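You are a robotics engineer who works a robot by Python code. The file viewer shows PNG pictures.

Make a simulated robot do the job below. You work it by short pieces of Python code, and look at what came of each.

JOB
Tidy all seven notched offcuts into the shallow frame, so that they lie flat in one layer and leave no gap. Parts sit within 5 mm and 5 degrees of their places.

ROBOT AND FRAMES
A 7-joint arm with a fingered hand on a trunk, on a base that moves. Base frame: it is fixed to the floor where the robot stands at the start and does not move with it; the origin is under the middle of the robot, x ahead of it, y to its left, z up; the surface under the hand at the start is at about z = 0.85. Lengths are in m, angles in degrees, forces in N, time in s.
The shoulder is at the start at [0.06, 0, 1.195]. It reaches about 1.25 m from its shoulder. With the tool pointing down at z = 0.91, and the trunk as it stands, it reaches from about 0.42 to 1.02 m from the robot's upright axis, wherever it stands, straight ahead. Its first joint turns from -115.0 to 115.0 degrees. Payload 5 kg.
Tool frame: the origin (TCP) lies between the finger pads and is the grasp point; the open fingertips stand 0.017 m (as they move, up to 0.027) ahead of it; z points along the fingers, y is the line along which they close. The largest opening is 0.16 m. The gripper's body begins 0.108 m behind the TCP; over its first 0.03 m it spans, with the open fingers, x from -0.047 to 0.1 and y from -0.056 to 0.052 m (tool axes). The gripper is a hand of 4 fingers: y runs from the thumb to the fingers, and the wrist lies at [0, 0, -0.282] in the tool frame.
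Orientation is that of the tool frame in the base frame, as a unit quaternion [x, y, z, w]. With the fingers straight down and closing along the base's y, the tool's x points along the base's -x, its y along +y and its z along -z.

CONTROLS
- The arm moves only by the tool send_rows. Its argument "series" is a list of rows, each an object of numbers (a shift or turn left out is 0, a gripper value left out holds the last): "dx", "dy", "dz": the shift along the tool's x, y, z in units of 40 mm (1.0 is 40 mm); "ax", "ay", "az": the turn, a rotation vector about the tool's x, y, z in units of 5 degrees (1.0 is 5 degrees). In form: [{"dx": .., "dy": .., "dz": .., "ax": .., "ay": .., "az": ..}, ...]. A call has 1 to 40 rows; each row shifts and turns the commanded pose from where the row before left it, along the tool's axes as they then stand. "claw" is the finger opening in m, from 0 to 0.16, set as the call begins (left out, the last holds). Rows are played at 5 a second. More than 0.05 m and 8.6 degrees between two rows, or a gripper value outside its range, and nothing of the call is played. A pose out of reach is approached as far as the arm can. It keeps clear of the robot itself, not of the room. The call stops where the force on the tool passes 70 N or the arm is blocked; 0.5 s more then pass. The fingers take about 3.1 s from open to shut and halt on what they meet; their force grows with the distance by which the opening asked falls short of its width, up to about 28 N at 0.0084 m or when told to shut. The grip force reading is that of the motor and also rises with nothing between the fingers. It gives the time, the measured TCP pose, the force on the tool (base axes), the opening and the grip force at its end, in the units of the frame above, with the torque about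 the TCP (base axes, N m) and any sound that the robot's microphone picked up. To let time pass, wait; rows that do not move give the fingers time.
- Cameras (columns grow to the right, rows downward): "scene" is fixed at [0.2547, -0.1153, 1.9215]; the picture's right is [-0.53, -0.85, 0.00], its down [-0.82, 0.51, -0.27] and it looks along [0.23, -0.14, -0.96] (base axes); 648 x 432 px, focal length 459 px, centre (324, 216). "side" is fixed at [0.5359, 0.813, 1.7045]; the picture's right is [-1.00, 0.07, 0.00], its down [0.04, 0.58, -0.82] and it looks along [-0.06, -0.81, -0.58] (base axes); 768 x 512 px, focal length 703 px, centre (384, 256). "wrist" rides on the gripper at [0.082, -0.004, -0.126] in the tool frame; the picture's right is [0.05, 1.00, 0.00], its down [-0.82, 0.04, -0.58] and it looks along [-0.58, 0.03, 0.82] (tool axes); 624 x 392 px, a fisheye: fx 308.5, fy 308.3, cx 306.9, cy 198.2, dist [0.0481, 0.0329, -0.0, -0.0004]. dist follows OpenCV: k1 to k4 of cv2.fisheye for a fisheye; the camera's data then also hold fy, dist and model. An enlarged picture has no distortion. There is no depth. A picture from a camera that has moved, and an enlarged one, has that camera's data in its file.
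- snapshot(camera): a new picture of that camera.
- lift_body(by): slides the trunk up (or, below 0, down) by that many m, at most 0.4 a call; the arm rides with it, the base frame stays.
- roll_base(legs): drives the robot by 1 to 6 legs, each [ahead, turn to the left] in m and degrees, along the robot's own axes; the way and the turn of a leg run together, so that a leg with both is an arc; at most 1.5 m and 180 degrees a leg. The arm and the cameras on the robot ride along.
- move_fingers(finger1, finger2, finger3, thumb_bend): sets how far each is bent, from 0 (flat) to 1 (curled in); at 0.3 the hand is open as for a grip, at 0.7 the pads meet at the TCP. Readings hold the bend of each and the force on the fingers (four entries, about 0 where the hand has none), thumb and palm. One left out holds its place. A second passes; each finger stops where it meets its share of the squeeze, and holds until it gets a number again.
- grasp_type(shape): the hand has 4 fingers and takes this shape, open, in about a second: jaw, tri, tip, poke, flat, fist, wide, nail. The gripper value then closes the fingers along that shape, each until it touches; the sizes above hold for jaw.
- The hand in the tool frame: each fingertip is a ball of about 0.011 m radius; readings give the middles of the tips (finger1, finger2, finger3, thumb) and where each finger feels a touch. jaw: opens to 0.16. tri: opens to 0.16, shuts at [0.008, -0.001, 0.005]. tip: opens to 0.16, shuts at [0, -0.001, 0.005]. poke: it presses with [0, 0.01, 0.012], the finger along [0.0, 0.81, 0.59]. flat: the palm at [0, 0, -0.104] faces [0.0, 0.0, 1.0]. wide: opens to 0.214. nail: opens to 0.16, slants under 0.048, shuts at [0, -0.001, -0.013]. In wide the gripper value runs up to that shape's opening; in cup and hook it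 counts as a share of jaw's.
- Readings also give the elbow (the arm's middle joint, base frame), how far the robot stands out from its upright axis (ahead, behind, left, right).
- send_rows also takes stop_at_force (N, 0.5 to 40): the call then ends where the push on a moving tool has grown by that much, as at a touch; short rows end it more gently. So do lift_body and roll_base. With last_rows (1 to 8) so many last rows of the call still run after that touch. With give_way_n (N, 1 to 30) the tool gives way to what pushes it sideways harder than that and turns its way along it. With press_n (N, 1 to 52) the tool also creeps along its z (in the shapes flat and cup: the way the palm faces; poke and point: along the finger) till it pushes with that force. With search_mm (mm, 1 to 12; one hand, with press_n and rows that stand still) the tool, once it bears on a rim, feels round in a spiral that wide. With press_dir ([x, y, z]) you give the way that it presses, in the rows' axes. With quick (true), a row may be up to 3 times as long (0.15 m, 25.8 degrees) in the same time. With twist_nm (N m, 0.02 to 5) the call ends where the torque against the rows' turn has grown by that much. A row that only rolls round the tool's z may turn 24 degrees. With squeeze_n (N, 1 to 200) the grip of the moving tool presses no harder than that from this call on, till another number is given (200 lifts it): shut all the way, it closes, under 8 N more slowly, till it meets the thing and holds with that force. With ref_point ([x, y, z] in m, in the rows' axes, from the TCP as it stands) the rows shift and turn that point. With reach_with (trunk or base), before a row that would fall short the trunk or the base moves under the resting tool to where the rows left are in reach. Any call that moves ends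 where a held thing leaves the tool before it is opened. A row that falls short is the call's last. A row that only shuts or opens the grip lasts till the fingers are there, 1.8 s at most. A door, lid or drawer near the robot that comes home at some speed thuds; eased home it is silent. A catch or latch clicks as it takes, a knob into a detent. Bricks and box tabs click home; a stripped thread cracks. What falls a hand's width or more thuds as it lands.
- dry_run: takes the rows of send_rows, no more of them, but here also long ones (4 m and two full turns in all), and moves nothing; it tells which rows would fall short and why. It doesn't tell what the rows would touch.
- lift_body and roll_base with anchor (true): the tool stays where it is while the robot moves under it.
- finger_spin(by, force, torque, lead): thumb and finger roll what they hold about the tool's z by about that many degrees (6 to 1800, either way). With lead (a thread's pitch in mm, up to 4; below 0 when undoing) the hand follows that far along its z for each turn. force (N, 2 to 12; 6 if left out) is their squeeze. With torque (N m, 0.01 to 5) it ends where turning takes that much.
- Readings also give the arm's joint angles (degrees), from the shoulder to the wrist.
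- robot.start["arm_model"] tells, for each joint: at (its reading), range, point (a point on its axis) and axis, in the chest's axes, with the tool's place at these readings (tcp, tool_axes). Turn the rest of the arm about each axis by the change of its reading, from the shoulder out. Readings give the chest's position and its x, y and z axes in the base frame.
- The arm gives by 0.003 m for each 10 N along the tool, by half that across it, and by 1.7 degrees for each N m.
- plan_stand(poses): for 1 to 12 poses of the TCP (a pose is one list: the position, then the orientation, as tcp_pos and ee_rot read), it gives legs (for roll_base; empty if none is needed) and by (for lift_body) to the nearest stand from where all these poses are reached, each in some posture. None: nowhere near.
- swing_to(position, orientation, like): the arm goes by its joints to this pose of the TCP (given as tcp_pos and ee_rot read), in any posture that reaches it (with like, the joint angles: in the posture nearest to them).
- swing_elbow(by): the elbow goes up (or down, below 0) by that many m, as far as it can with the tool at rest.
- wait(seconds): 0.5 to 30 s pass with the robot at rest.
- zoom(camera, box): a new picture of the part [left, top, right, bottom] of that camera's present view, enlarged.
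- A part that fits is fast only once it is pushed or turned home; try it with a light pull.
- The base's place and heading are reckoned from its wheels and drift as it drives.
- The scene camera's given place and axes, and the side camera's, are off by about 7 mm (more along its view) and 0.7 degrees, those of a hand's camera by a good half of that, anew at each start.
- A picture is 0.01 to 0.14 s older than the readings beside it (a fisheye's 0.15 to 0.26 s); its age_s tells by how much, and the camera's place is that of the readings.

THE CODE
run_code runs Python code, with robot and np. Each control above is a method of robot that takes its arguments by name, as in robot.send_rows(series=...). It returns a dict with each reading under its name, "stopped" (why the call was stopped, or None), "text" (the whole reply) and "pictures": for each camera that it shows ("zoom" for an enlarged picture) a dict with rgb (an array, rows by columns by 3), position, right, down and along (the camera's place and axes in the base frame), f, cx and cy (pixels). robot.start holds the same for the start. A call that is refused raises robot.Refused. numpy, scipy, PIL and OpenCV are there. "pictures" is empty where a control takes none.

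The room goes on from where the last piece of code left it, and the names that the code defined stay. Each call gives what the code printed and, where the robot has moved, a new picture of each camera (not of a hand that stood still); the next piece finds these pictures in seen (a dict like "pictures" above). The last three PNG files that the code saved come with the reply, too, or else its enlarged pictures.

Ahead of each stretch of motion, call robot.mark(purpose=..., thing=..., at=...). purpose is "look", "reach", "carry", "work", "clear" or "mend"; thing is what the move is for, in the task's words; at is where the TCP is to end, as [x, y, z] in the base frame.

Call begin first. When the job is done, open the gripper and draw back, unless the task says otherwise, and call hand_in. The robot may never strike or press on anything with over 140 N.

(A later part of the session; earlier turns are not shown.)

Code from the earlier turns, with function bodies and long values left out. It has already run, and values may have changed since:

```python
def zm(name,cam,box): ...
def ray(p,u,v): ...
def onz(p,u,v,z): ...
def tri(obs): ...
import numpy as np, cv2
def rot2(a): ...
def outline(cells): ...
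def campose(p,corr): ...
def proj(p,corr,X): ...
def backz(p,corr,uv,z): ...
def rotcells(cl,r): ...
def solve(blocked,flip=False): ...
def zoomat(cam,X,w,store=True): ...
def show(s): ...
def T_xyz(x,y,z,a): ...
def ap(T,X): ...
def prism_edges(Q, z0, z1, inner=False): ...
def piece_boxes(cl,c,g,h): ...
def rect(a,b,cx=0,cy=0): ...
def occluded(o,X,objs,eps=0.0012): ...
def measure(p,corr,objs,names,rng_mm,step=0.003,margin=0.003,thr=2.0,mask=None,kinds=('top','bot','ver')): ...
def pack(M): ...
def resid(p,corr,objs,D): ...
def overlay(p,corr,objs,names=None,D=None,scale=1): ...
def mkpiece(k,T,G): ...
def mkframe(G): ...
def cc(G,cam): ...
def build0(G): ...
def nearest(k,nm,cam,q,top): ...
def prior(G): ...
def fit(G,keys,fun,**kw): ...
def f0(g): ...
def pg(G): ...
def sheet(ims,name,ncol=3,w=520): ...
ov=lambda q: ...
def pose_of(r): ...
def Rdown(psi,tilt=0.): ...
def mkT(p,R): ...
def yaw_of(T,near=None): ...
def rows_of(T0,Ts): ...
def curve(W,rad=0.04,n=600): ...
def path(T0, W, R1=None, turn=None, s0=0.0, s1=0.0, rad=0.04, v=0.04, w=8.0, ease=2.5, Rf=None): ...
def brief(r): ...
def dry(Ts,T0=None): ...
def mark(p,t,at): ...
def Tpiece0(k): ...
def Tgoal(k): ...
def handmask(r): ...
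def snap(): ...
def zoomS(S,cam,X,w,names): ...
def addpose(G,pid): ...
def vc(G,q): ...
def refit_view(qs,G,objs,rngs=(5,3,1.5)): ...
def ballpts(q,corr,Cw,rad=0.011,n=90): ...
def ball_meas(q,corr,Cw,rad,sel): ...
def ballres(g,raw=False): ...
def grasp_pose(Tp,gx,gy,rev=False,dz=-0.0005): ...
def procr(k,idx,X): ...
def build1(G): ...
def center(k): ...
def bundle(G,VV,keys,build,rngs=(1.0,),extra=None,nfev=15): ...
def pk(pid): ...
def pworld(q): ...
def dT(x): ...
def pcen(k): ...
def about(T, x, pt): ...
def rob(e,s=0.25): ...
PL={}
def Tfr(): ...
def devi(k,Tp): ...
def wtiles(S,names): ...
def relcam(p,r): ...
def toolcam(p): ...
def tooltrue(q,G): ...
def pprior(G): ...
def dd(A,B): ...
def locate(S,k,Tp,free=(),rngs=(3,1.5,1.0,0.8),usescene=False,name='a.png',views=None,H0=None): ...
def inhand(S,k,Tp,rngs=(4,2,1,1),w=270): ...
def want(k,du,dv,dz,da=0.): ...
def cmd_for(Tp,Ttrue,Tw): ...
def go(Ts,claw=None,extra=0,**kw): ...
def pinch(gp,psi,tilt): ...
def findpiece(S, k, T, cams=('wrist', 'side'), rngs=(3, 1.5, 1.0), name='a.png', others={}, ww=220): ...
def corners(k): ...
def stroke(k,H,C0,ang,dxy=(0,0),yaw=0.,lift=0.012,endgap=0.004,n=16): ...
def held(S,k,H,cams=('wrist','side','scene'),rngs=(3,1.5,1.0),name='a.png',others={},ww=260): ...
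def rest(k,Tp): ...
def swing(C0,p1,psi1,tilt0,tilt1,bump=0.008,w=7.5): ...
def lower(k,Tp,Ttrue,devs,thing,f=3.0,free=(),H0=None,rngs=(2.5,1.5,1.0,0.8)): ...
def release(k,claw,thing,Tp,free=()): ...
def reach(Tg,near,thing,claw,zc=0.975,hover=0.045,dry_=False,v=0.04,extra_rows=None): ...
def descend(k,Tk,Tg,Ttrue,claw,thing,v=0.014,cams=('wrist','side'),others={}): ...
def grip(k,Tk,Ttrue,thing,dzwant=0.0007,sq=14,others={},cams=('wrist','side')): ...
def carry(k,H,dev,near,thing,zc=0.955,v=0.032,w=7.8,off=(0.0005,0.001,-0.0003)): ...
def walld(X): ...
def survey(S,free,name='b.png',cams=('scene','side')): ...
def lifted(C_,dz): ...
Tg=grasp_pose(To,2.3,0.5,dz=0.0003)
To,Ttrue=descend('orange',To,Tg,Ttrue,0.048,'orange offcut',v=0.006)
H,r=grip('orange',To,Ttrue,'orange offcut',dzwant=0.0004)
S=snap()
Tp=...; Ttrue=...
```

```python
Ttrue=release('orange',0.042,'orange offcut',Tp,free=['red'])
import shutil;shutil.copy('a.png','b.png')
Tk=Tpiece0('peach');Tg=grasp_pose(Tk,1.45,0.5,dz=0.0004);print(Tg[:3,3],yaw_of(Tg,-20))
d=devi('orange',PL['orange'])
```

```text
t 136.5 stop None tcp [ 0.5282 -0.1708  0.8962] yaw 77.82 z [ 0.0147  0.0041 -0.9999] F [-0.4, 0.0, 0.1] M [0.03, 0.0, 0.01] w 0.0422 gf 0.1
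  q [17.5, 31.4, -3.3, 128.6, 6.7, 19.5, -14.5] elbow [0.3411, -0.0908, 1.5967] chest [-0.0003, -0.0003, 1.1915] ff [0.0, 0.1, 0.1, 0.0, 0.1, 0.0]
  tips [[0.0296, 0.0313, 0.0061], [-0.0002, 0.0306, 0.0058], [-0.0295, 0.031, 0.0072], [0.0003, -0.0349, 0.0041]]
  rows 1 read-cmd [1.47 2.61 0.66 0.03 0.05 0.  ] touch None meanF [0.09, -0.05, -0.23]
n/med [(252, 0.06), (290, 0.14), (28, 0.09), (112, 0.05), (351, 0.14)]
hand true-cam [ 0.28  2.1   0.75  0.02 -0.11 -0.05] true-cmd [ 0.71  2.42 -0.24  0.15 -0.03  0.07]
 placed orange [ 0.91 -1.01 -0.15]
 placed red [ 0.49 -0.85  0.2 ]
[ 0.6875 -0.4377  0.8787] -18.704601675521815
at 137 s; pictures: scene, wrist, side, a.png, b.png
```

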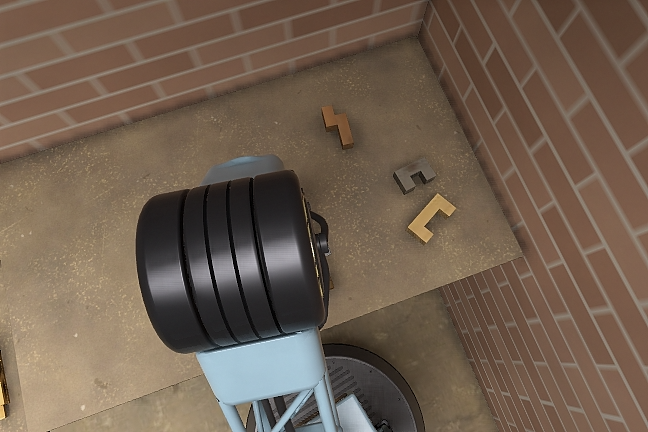

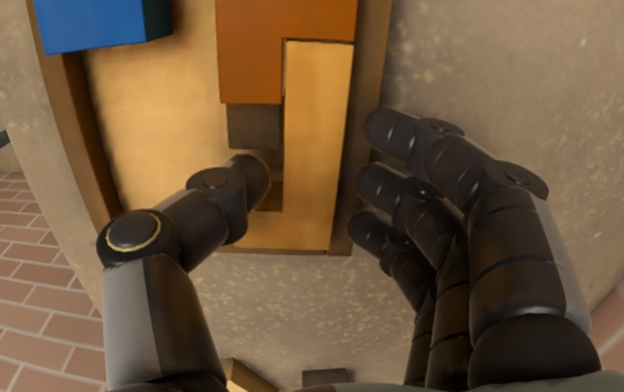

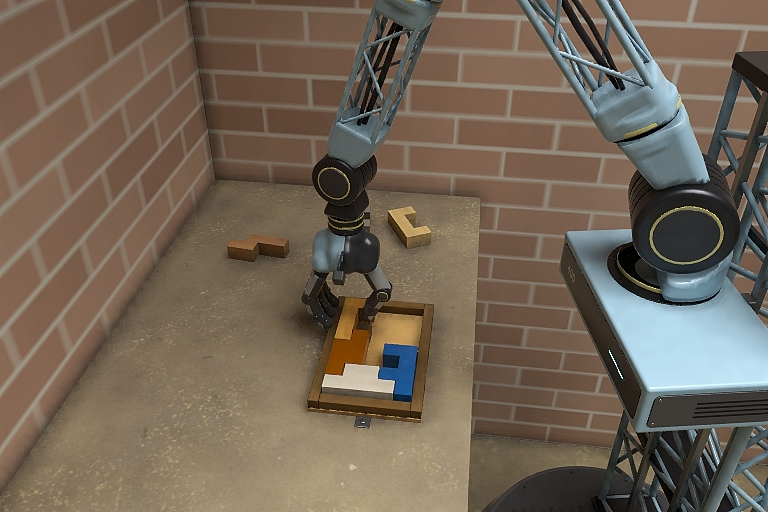

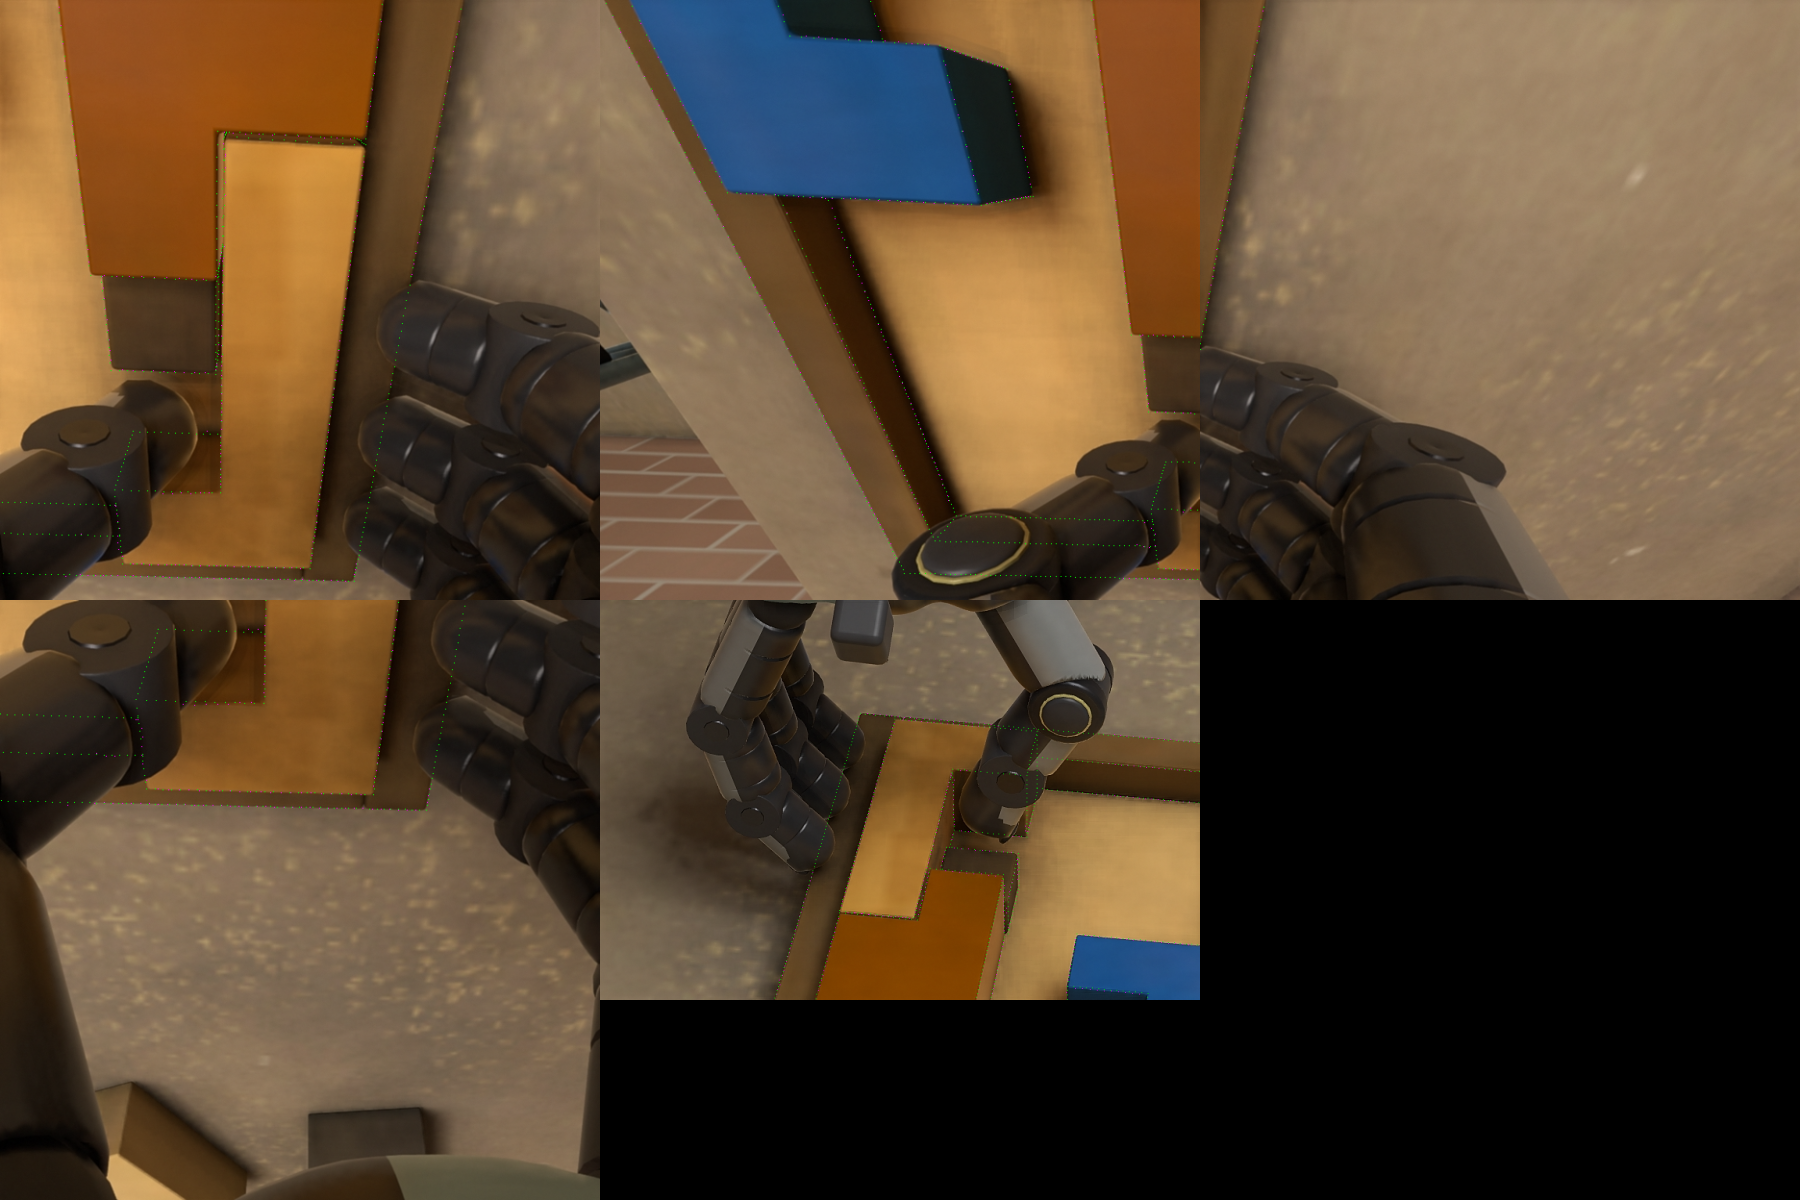

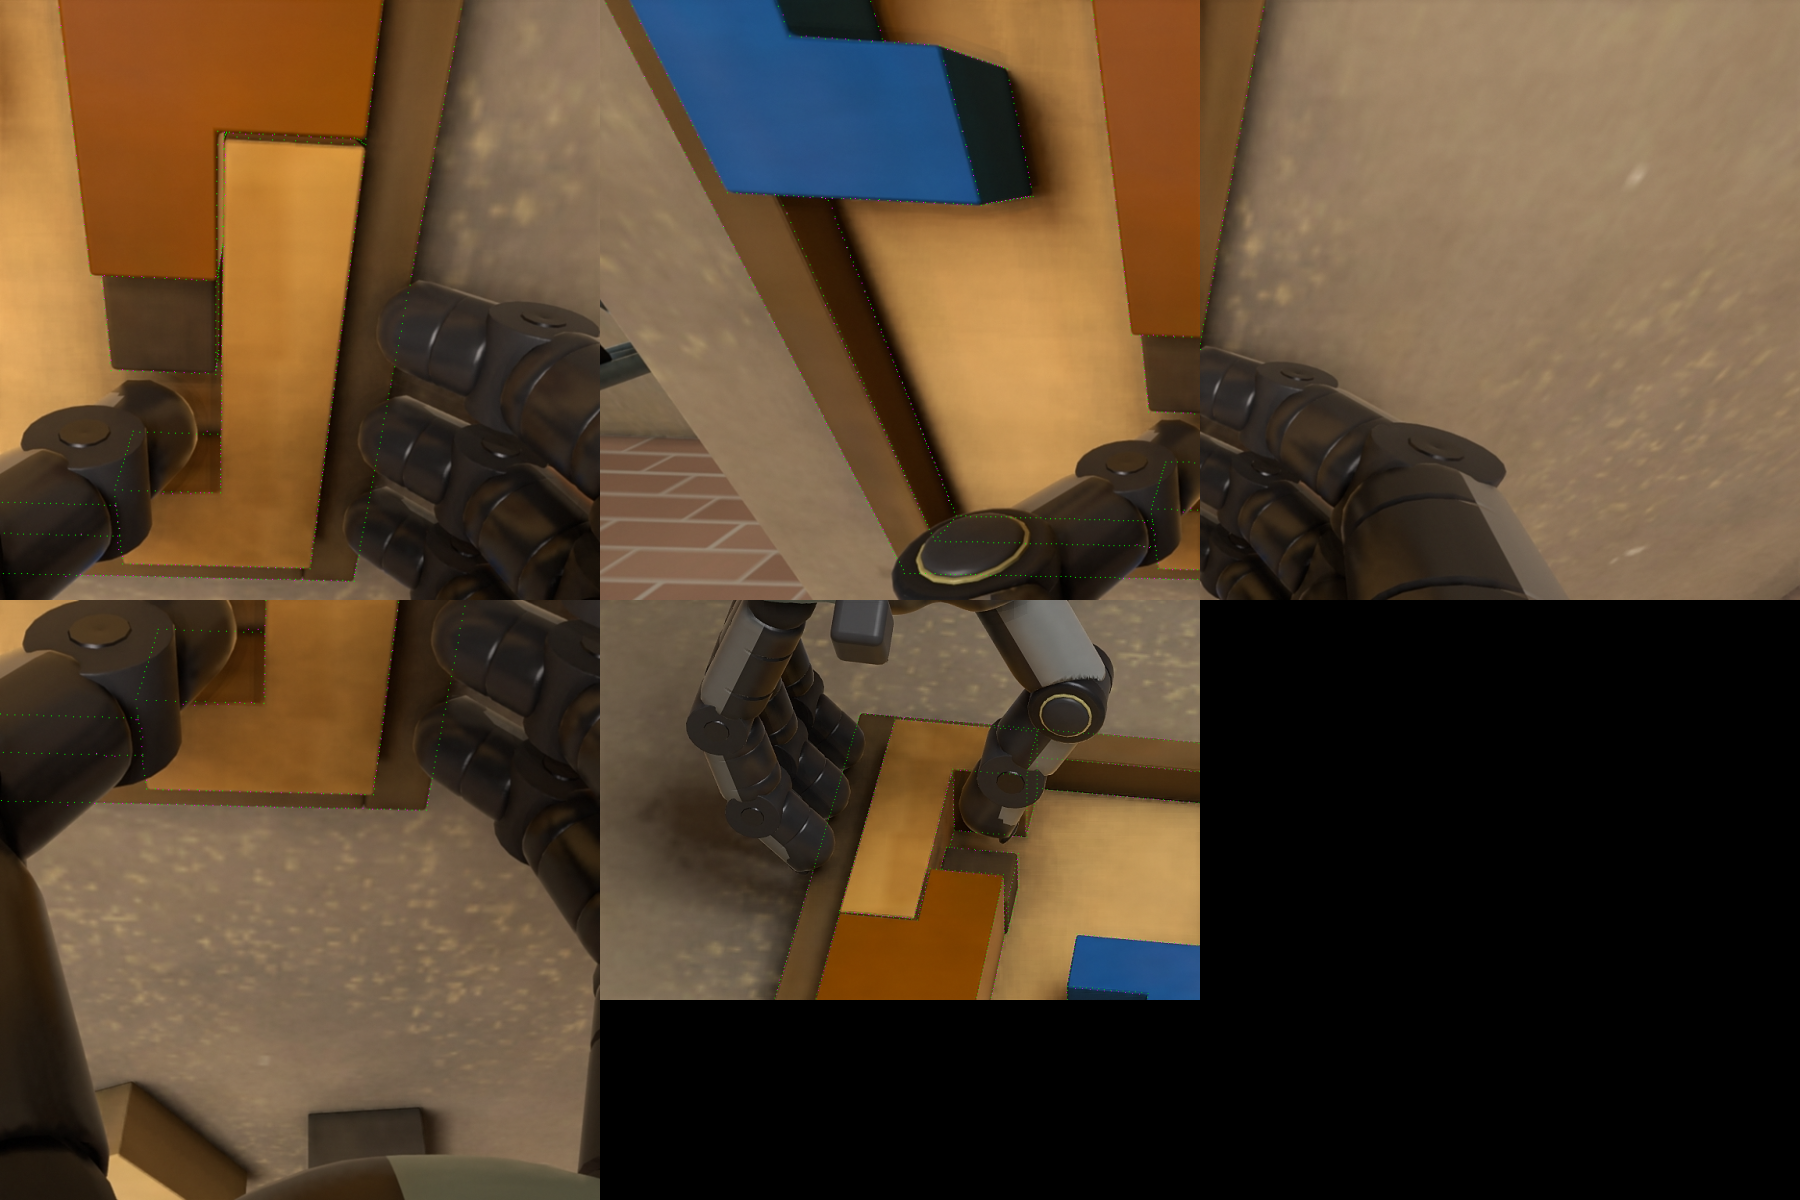

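```python
r=reach(Tg,(78,-19),'peach offcut',0.048,zc=0.965)
S=snap();Tk,Ttrue=findpiece(S,'peach',Tk,cams=('wrist','side'),rngs=(4,2,1))
Tg2=grasp_pose(Tk,1.43,0.5,dz=0.0004)
assert np.abs(dd(Tg2,Tg)[:3]).max()<4
Tk,Ttrue=descend('peach',Tk,Tg2,Ttrue,None,'peach offcut')
```

```text
t 140.1 stop None tcp [ 0.6893 -0.4364  0.9244] yaw -18.76 z [-0.002   0.0003 -1.    ] F [-0.8, 0.0, -0.6] M [0.02, -0.03, -0.01] w 0.048 gf 0.1
  q [16.7, 52.0, -28.5, 85.0, 29.2, 50.7, 53.9] elbow [0.4548, -0.1399, 1.4687] chest [-0.0002, -0.0003, 1.1915] ff [0.0, 0.0, 0.1, 0.0, 0.1, 0.0]
  tips [[0.0298, 0.0336, 0.0065], [0.0002, 0.0351, 0.0073], [-0.0299, 0.0344, 0.0074], [-0.0003, -0.0369, 0.004]]
  rows 16 read-cmd [ 1.8   1.27  0.67  0.02  0.11 -0.05] touch None meanF None
peach n/med [(132, 0.17), (220, 0.11)] moved [-0.07  0.12] 0.08
hand true-cam [ 1.06 -1.21  1.49 -0.02  0.01 -0.02] true-cmd [ 1.79 -0.03  0.64  0.14  0.02  0.01]
t 141.6 stop None tcp [ 0.6857 -0.4356  0.8785] yaw -18.64 z [ 0. -0. -1.] F [-0.8, 0.6, -0.4] M [-0.03, -0.01, -0.02] w 0.048 gf 0.0
  q [17.6, 54.9, -26.9, 85.6, 30.5, 47.0, 52.8] elbow [0.4665, -0.1511, 1.4479] chest [-0.0002, -0.0004, 1.1915] ff [0.0, 0.0, 0.0, 0.1, 0.0, 0.1]
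  tips [[0.0298, 0.0336, 0.0065], [0.0002, 0.0351, 0.0073], [-0.0299, 0.0344, 0.0074], [-0.0003, -0.0369, 0.004]]
  rows 6 read-cmd [ 0.6   1.76  0.41 -0.   -0.   -0.02] touch None meanF None
peach n/med [(143, 0.18), (165, 0.18)] moved [ 0.03 -0.07] -0.06
hand true-cam [ 2.44 -0.24  1.4  -0.03 -0.02  0.07] true-cmd [2.62 1.46 0.27 0.   0.09 0.09]
true-want [ 0.84  1.5  -0.37  0.    0.09  0.09] tcp over top mm 0.030186317871556956
at 142 s; pictures: scene, wrist, side, a.png
```

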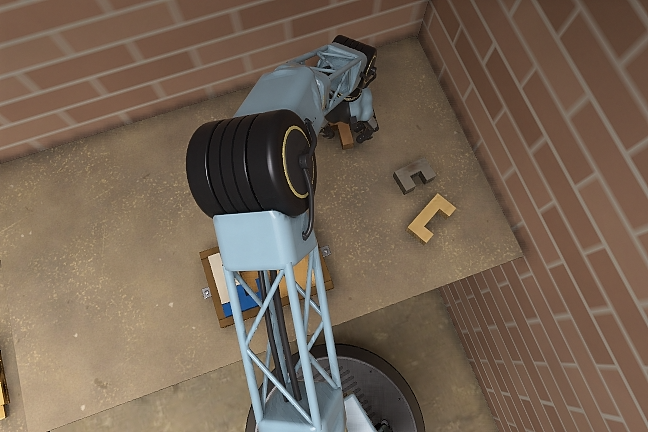

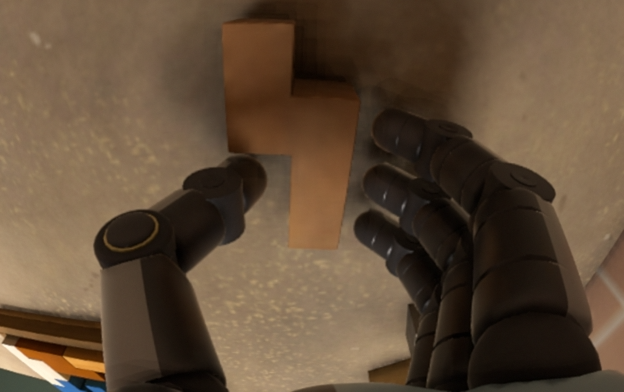

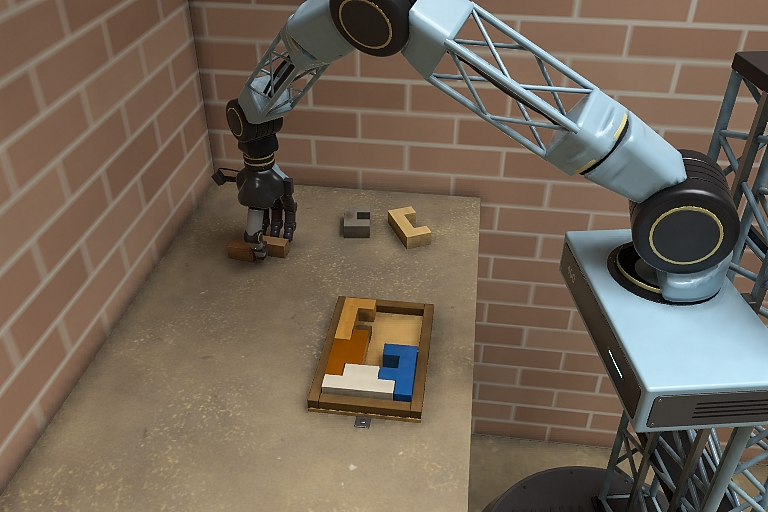

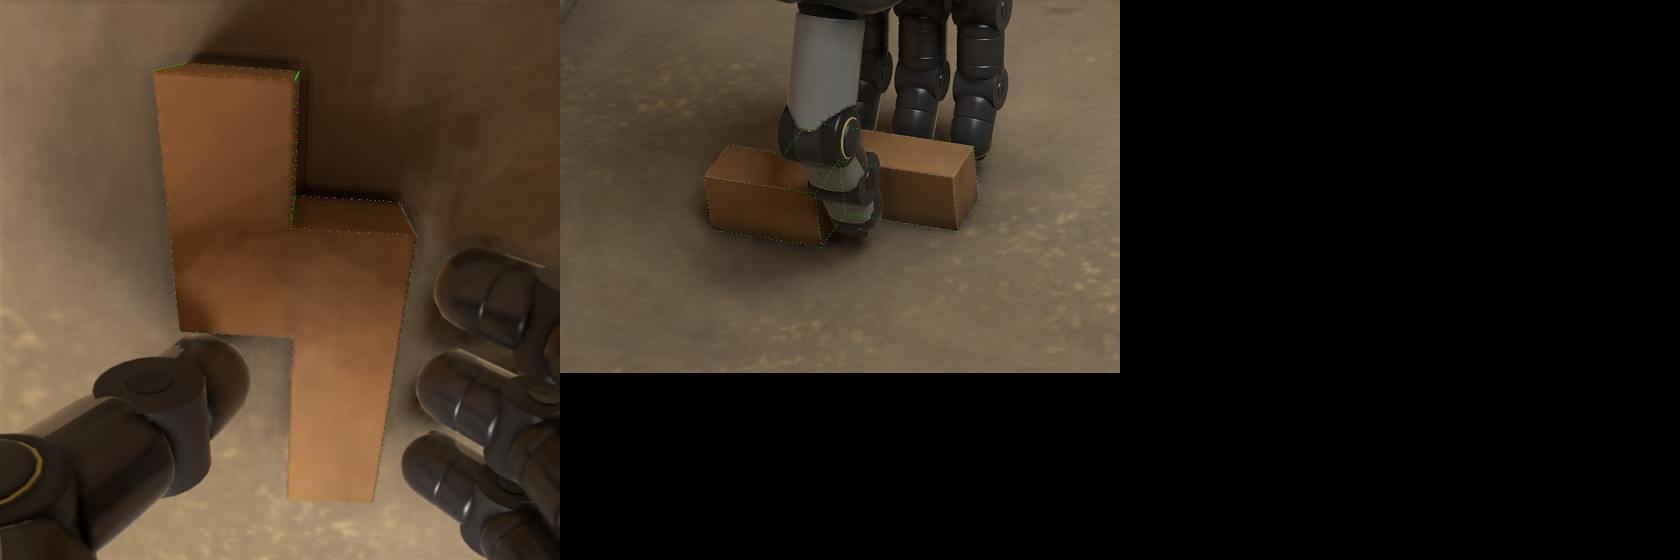

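```python
H,r=grip('peach',Tk,Ttrue,'peach offcut',dzwant=0.0004)
assert 0.02<r['grip_width']<0.03 and min(r['finger forces'][:3])>1
r=carry('peach',H,(1.2,0,38),(-19,-12),'peach offcut',zc=0.955,off=(0.001,0.001,-0.0003))
S=snap();Tp,Ttrue,qs=locate(S,'peach',toolcam(S['wrist'])@H,free=['red','orange','blue'],H0=H)
```

```text
t 143.5 stop None tcp [ 0.6858 -0.4354  0.8786] yaw -18.64 z [ 0. -0. -1.] F [0.5, 0.6, 0.9] M [0.0, -0.01, -0.01] w 0.0247 gf 13.9
  q [17.5, 54.9, -26.9, 85.6, 30.6, 46.9, 52.8] elbow [0.4654, -0.1485, 1.4469] chest [-0.0002, -0.0004, 1.1915] ff [4.0, 3.3, 4.5, 0.0, 11.6, 0.0]
  tips [[0.0298, 0.0221, 0.0054], [0.0003, 0.0205, 0.0065], [-0.03, 0.0189, 0.0057], [0.0, -0.0262, 0.0041]]
  rows 1 read-cmd [ 0.7   1.96  0.51 -0.   -0.   -0.02] touch [[0.0314, 0.0123, 0.0064], [0.0002, 0.0116, 0.0061], [-0.0297, 0.0104, 0.0054], [0.0, -0.0155, 0.0048]] meanF [-0.07, -0.13, 0.02]
peach n/med [(110, 0.12), (165, 0.16)] moved [1.34 2.27] -1.97
hand true-cam [ 2.23 -0.72 -0.02 -0.07 -0.09  0.14] true-cmd [ 2.48  1.2  -1.11 -0.06 -0.02  0.18]
in tool [ 16.9069 -15.5963  14.163 ] [ 0.0007  0.0009 -1.    ]
t 147.4 stop None tcp [ 0.432  -0.1865  0.9263] yaw -9.52 z [-0.0042 -0.0017 -1.    ] F [0.4, 0.7, -1.2] M [-0.04, 0.0, 0.01] w 0.0247 gf 13.8
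  q [5.0, 25.1, -24.0, 139.3, 29.5, 20.1, 44.6] elbow [0.3043, -0.0387, 1.6288] chest [-0.0004, -0.0003, 1.1915] ff [4.0, 3.3, 4.5, 0.1, 11.8, 0.0]
  tips [[0.0298, 0.0221, 0.0054], [0.0003, 0.0205, 0.0065], [-0.03, 0.0189, 0.0057], [0.0, -0.0262, 0.0041]]
  rows 17 read-cmd [ 2.74  1.59  1.16 -0.04  0.27  0.09] touch [[0.0311, 0.0132, 0.0066], [0.0002, 0.0115, 0.0053], [-0.0303, 0.0113, 0.0053], [0.0008, -0.0159, 0.0038]] meanF None
n/med [(244, 0.12), (566, 0.11), (32, 0.16), (34, 0.11), (537, 0.12)]
hand true-cam [ 1.65  1.19 -0.91  0.06  0.21  0.03] true-cmd [ 2.13  1.48 -0.32  0.05  0.49  0.16]
peach dev u,v,z mm / deg [ 1.92 -0.95 37.94  0.77  0.2   0.14] sd [0.07 0.11 0.12] in tool [ 17.02 -15.58  14.05] [ 0.0057 -0.0016 -1.    ]
 placed red [ 1.08 -0.83  0.2 ]
 placed orange [ 0.56 -1.05 -0.04]
 placed blue [0.25 0.56 0.35]
at 147 s; pictures: scene, wrist, side, a.png
```

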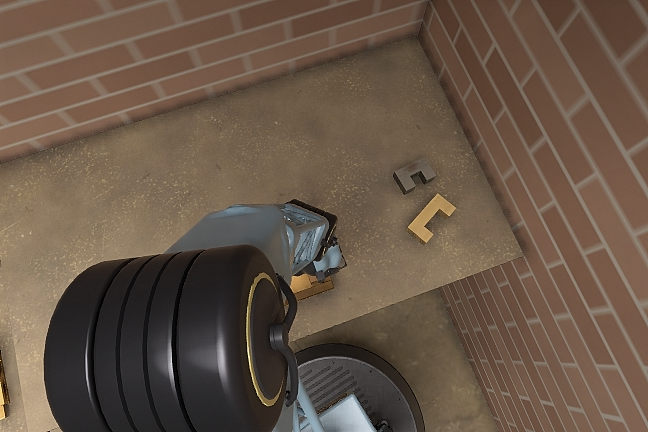

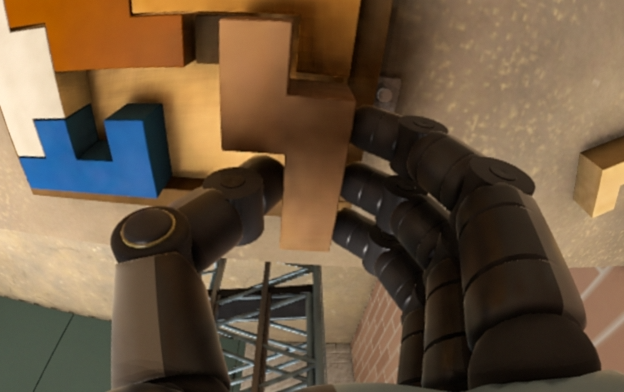

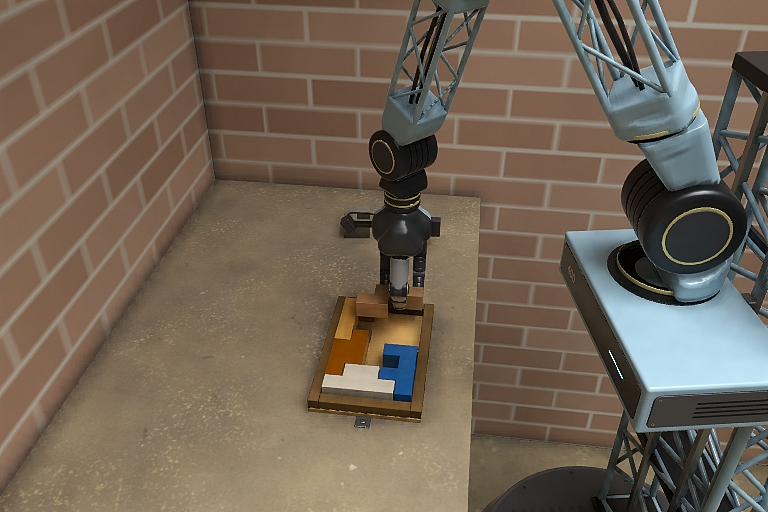

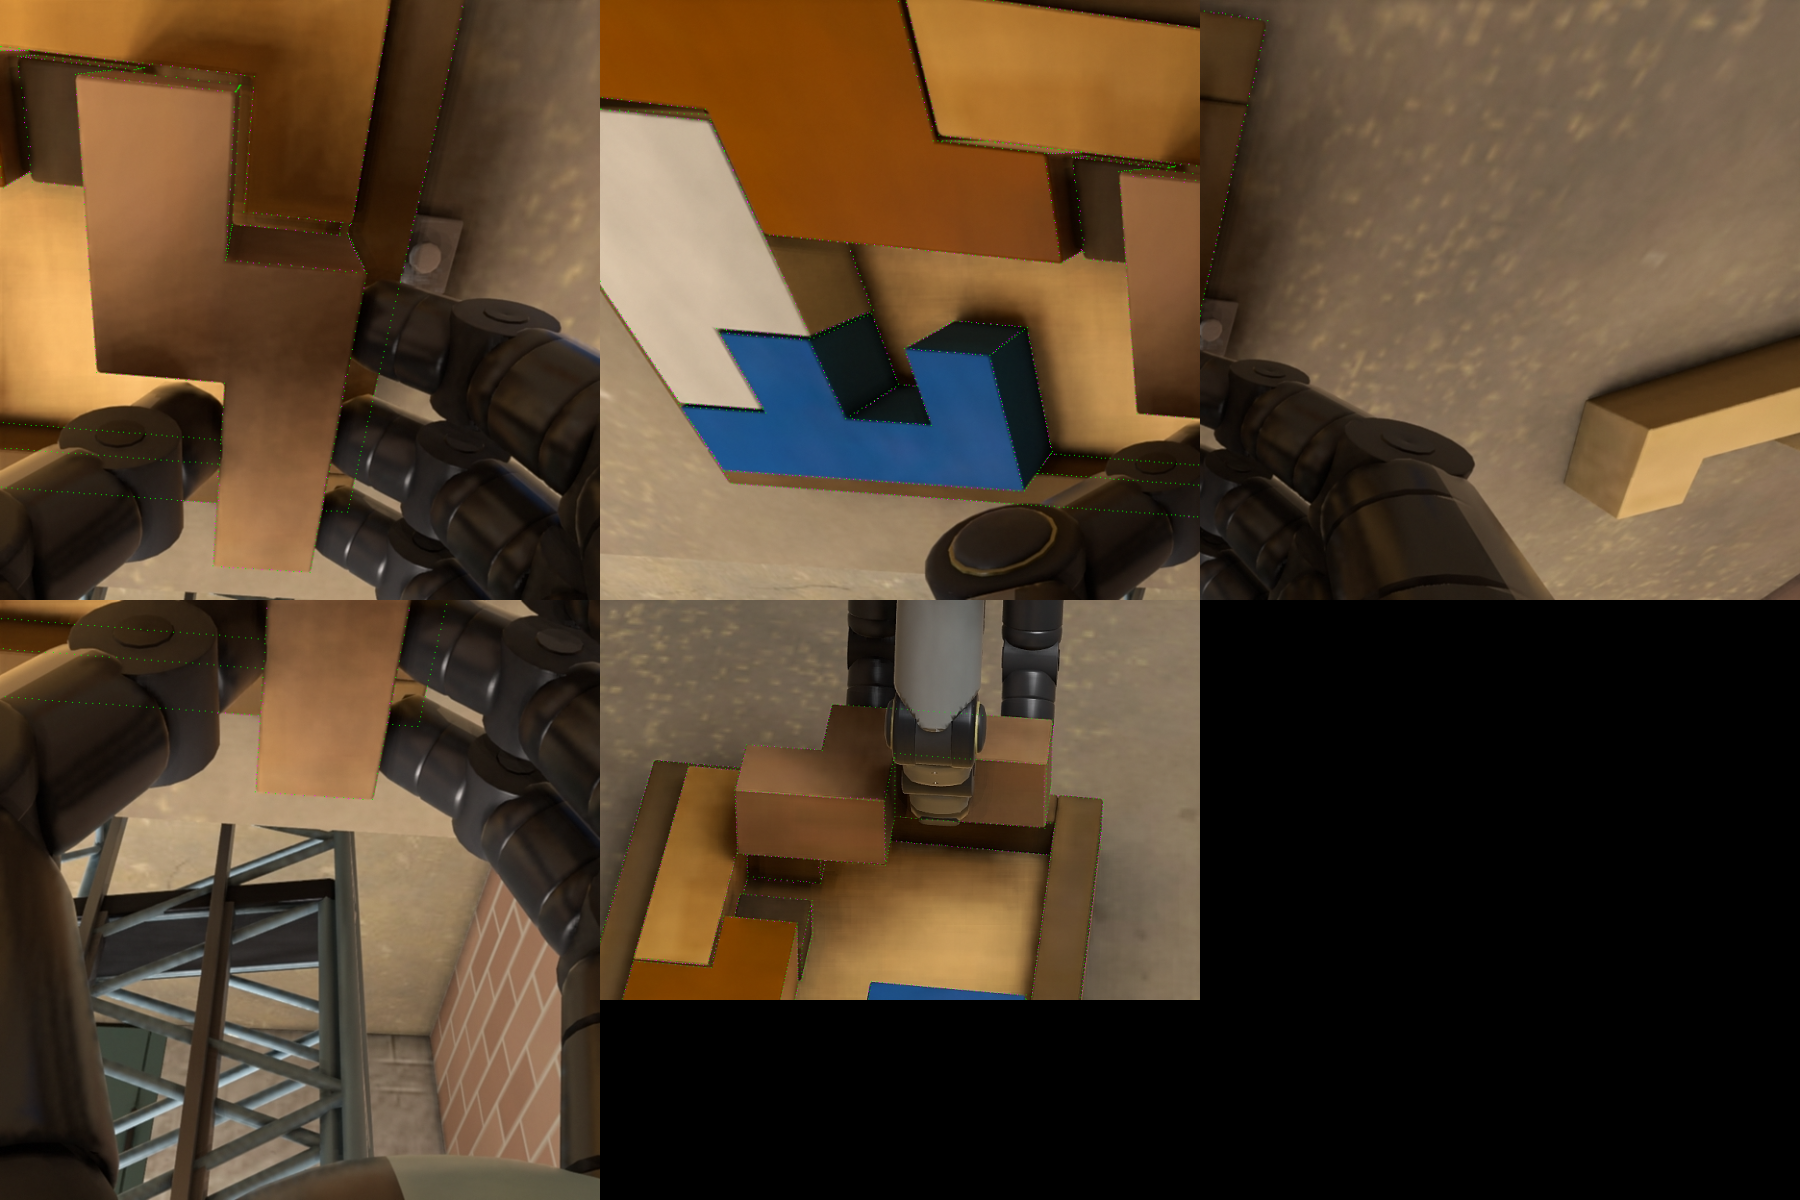

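```python
Tp,Ttrue=lower('peach',Tp,Ttrue,[(1.2,-0.3,35),(1.1,-0.3,30),(0.8,-0.4,25),(0.0,-0.5,21),(-0.1,-0.5,17),(-0.1,-0.6,13),(-0.3,-1.0,8.4)],'peach offcut',f=3.0,free=['orange'])
```

```text
first step [-1.01 -0.54 -3.21  0.04 -0.79 -0.14]
t 149.1 stop None tcp [ 0.4294 -0.1889  0.895 ] yaw -9.40 z [ 0.0139 -0.0011 -0.9999] F [-0.3, 1.0, -0.8] M [0.02, 0.08, -0.02] w 0.0248 gf 13.6
  q [11.5, 28.3, -17.3, 139.9, 34.4, 14.8, 39.1] elbow [0.3264, -0.068, 1.6149] chest [-0.0001, -0.0004, 1.1915] ff [3.9, 3.1, 4.9, 0.0, 13.0, 0.0]
  tips [[0.0298, 0.0221, 0.0054], [-0.0002, 0.0193, 0.0052], [-0.03, 0.0189, 0.0057], [0.0, -0.0262, 0.0041]]
  rows 7 read-cmd [ 0.77  1.34 -0.33 -0.05  0.02  0.34] touch [[0.0312, 0.0132, 0.0069], [0.0002, 0.0124, 0.0056], [-0.0311, 0.0107, 0.0069], [-0.0003, -0.0167, 0.004]] meanF None
n/med [(203, 0.18), (466, 0.13), (31, 0.13), (49, 0.15), (587, 0.19)]
hand true-cam [1.06 0.74 0.64 0.19 0.04 0.02] true-cmd [ 1.49  0.77  0.32 -0.    0.19  0.29]
peach dev u,v,z mm / deg [-0.99 -0.45  8.41  0.42  0.19  0.07] sd [0.08 0.12 0.12] in tool [ 16.9  -15.69  14.77] [ 0.0184 -0.0046 -0.9998]
 placed orange [ 0.07 -0.7   0.41]
at 149 s; pictures: scene, wrist, side, a.png
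```

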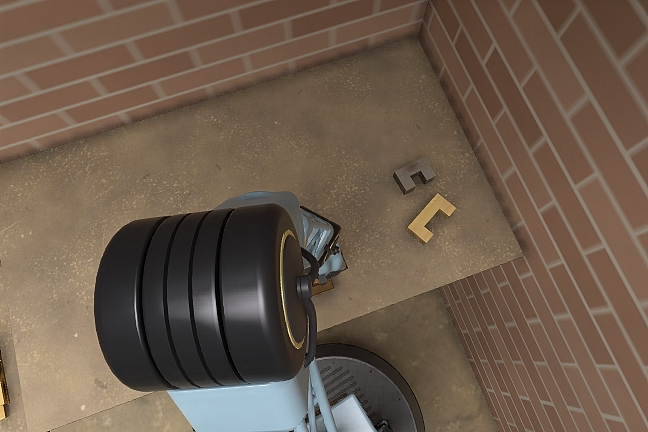

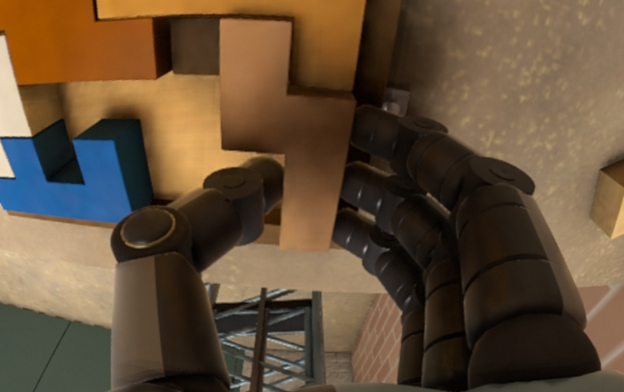

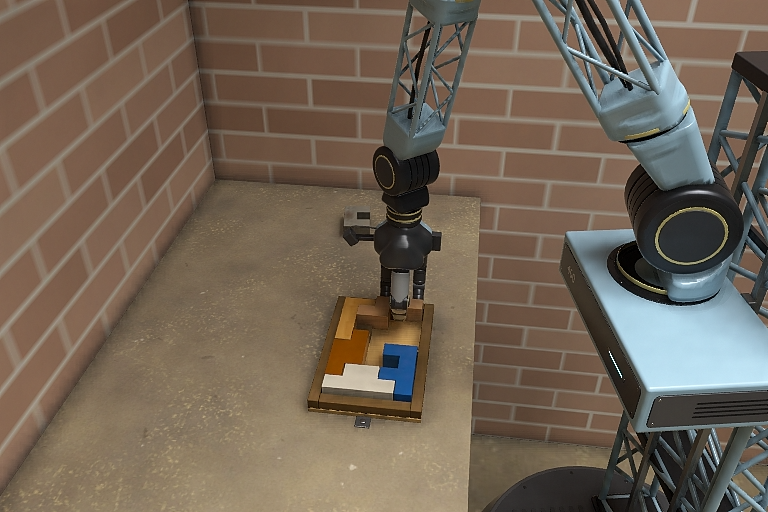

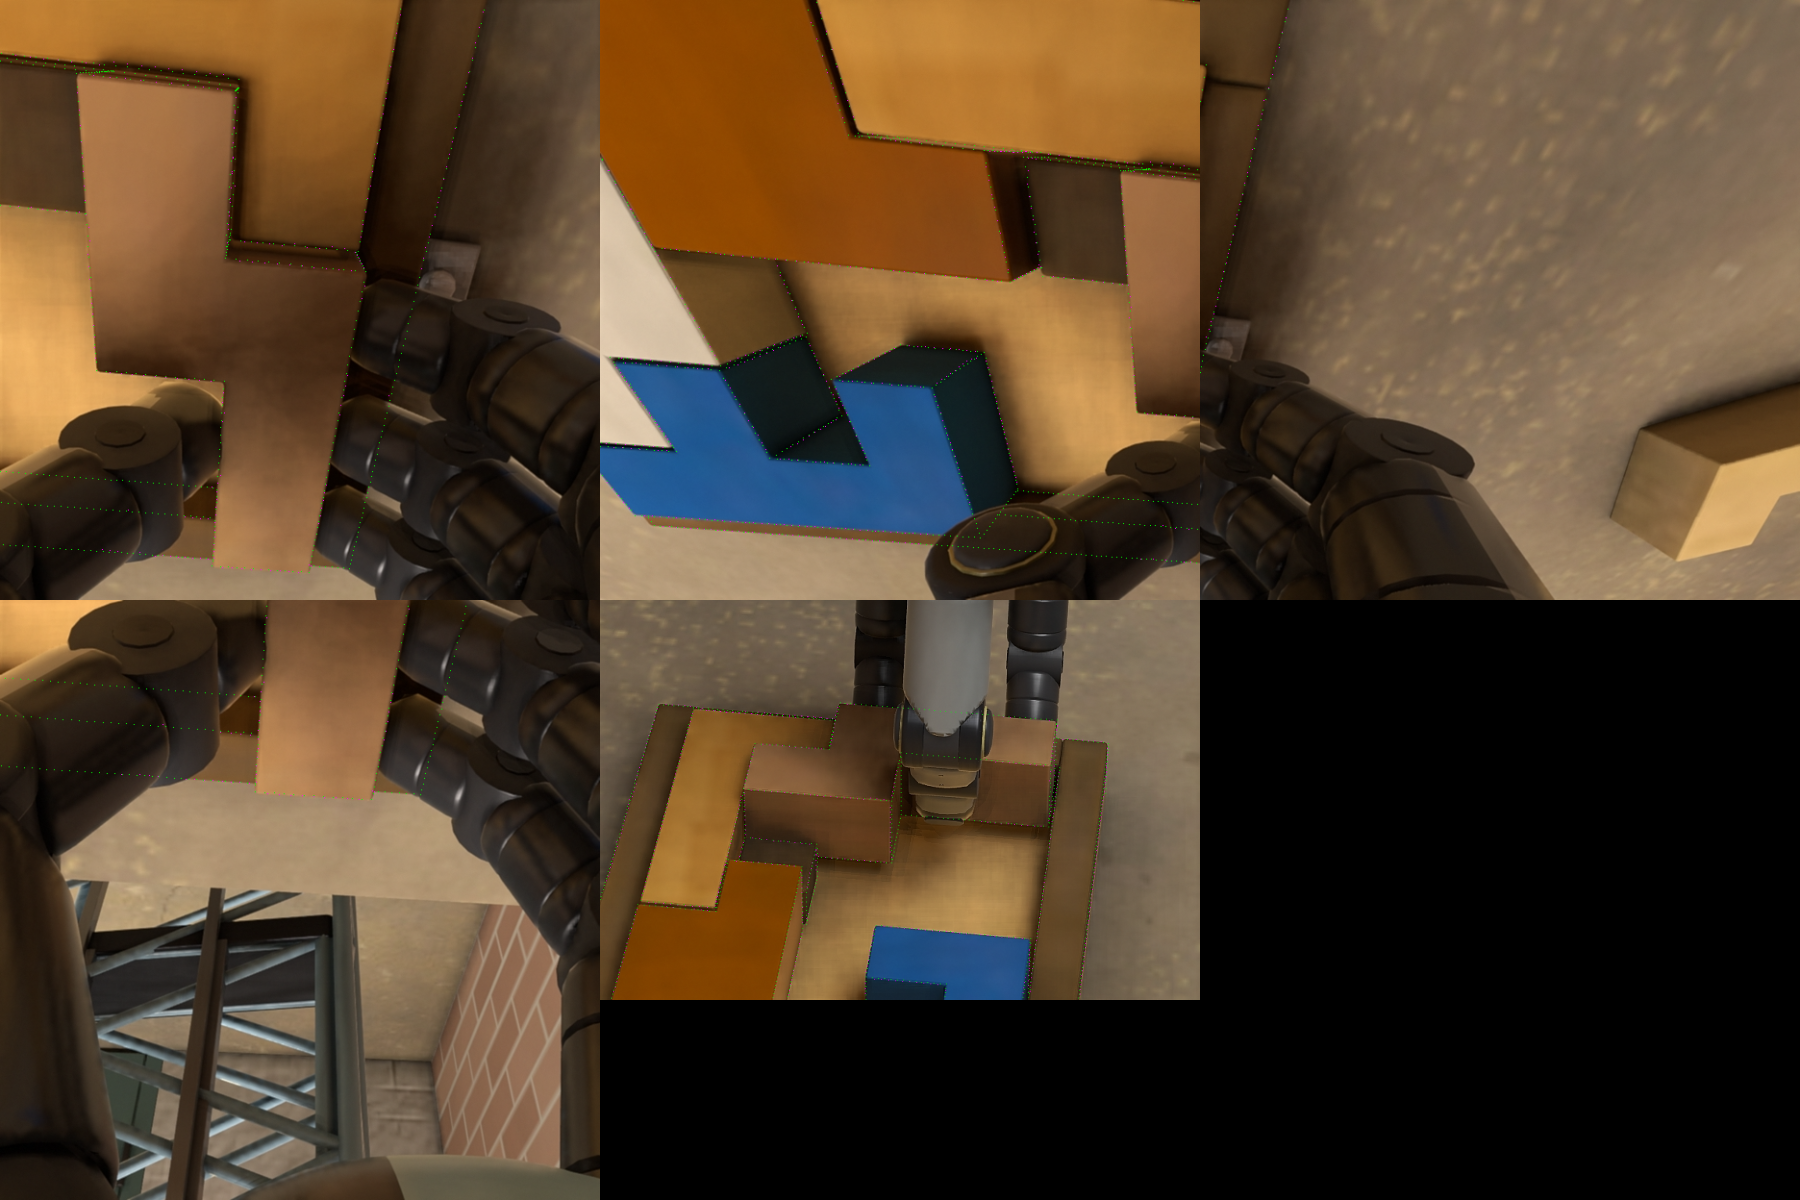

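```python
Ttrue=release('peach',0.042,'peach offcut',Tp,free=['orange'])
Tk=Tpiece0('grey');Tg=grasp_pose(Tk,1.5,0.5,dz=0.0004);print(Tg[:3,3],yaw_of(Tg,86))
Tpl=want('grey',0,0,6)@np.linalg.inv(Tk)@Tg
ex=[Tg]+[mkT(Tg[:3,3]*(1-t)+Tpl[:3,3]*t+[0,0,0.06*np.sin(np.pi*t)],Rdown(86+172.2*t)) for t in np.linspace(0.15,1,6)]
reach(Tg,(-10,86),'grey offcut',0.048,zc=0.965,dry_=True,extra_rows=ex)
```

```text
t 150.7 stop None tcp [ 0.4294 -0.1889  0.8952] yaw -9.40 z [ 0.0138 -0.0031 -0.9999] F [0.2, 0.9, -0.3] M [0.02, 0.0, 0.0] w 0.0426 gf 0.1
  q [11.7, 28.2, -17.2, 139.9, 34.5, 14.6, 39.0] elbow [0.3226, -0.0669, 1.6132] chest [-0.0003, -0.0003, 1.1915] ff [0.1, 0.0, 0.1, 0.0, 0.1, 0.1]
  tips [[0.0303, 0.031, 0.0054], [0.0009, 0.031, 0.0059], [-0.0301, 0.0333, 0.0066], [-0.0003, -0.0338, 0.0043]]
  rows 1 read-cmd [ 0.77  1.34 -0.13 -0.17  0.03  0.34] touch None meanF [0.04, 0.24, -0.03]
n/med [(255, 0.1), (460, 0.14), (31, 0.11), (93, 0.07), (494, 0.2)]
hand true-cam [1.47 0.81 0.32 0.09 0.06 0.05] true-cmd [ 1.91  0.7  -0.14 -0.12  0.11  0.33]
 placed peach [-0.55  0.69  0.13]
 placed orange [ 0.08 -0.65  0.51]
[ 0.5101 -0.5228  0.8787] 86.05161353207984
16 every row is in reach
fingertips at the last pose, as now bent (base frame): [[0.38, -0.146, 0.89], [0.386, -0.117, 0.89], [0.39, -0.087, 0.89], [0.45, -0.13, 0.891]]
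at 151 s; pictures: scene, wrist, side, a.png
```

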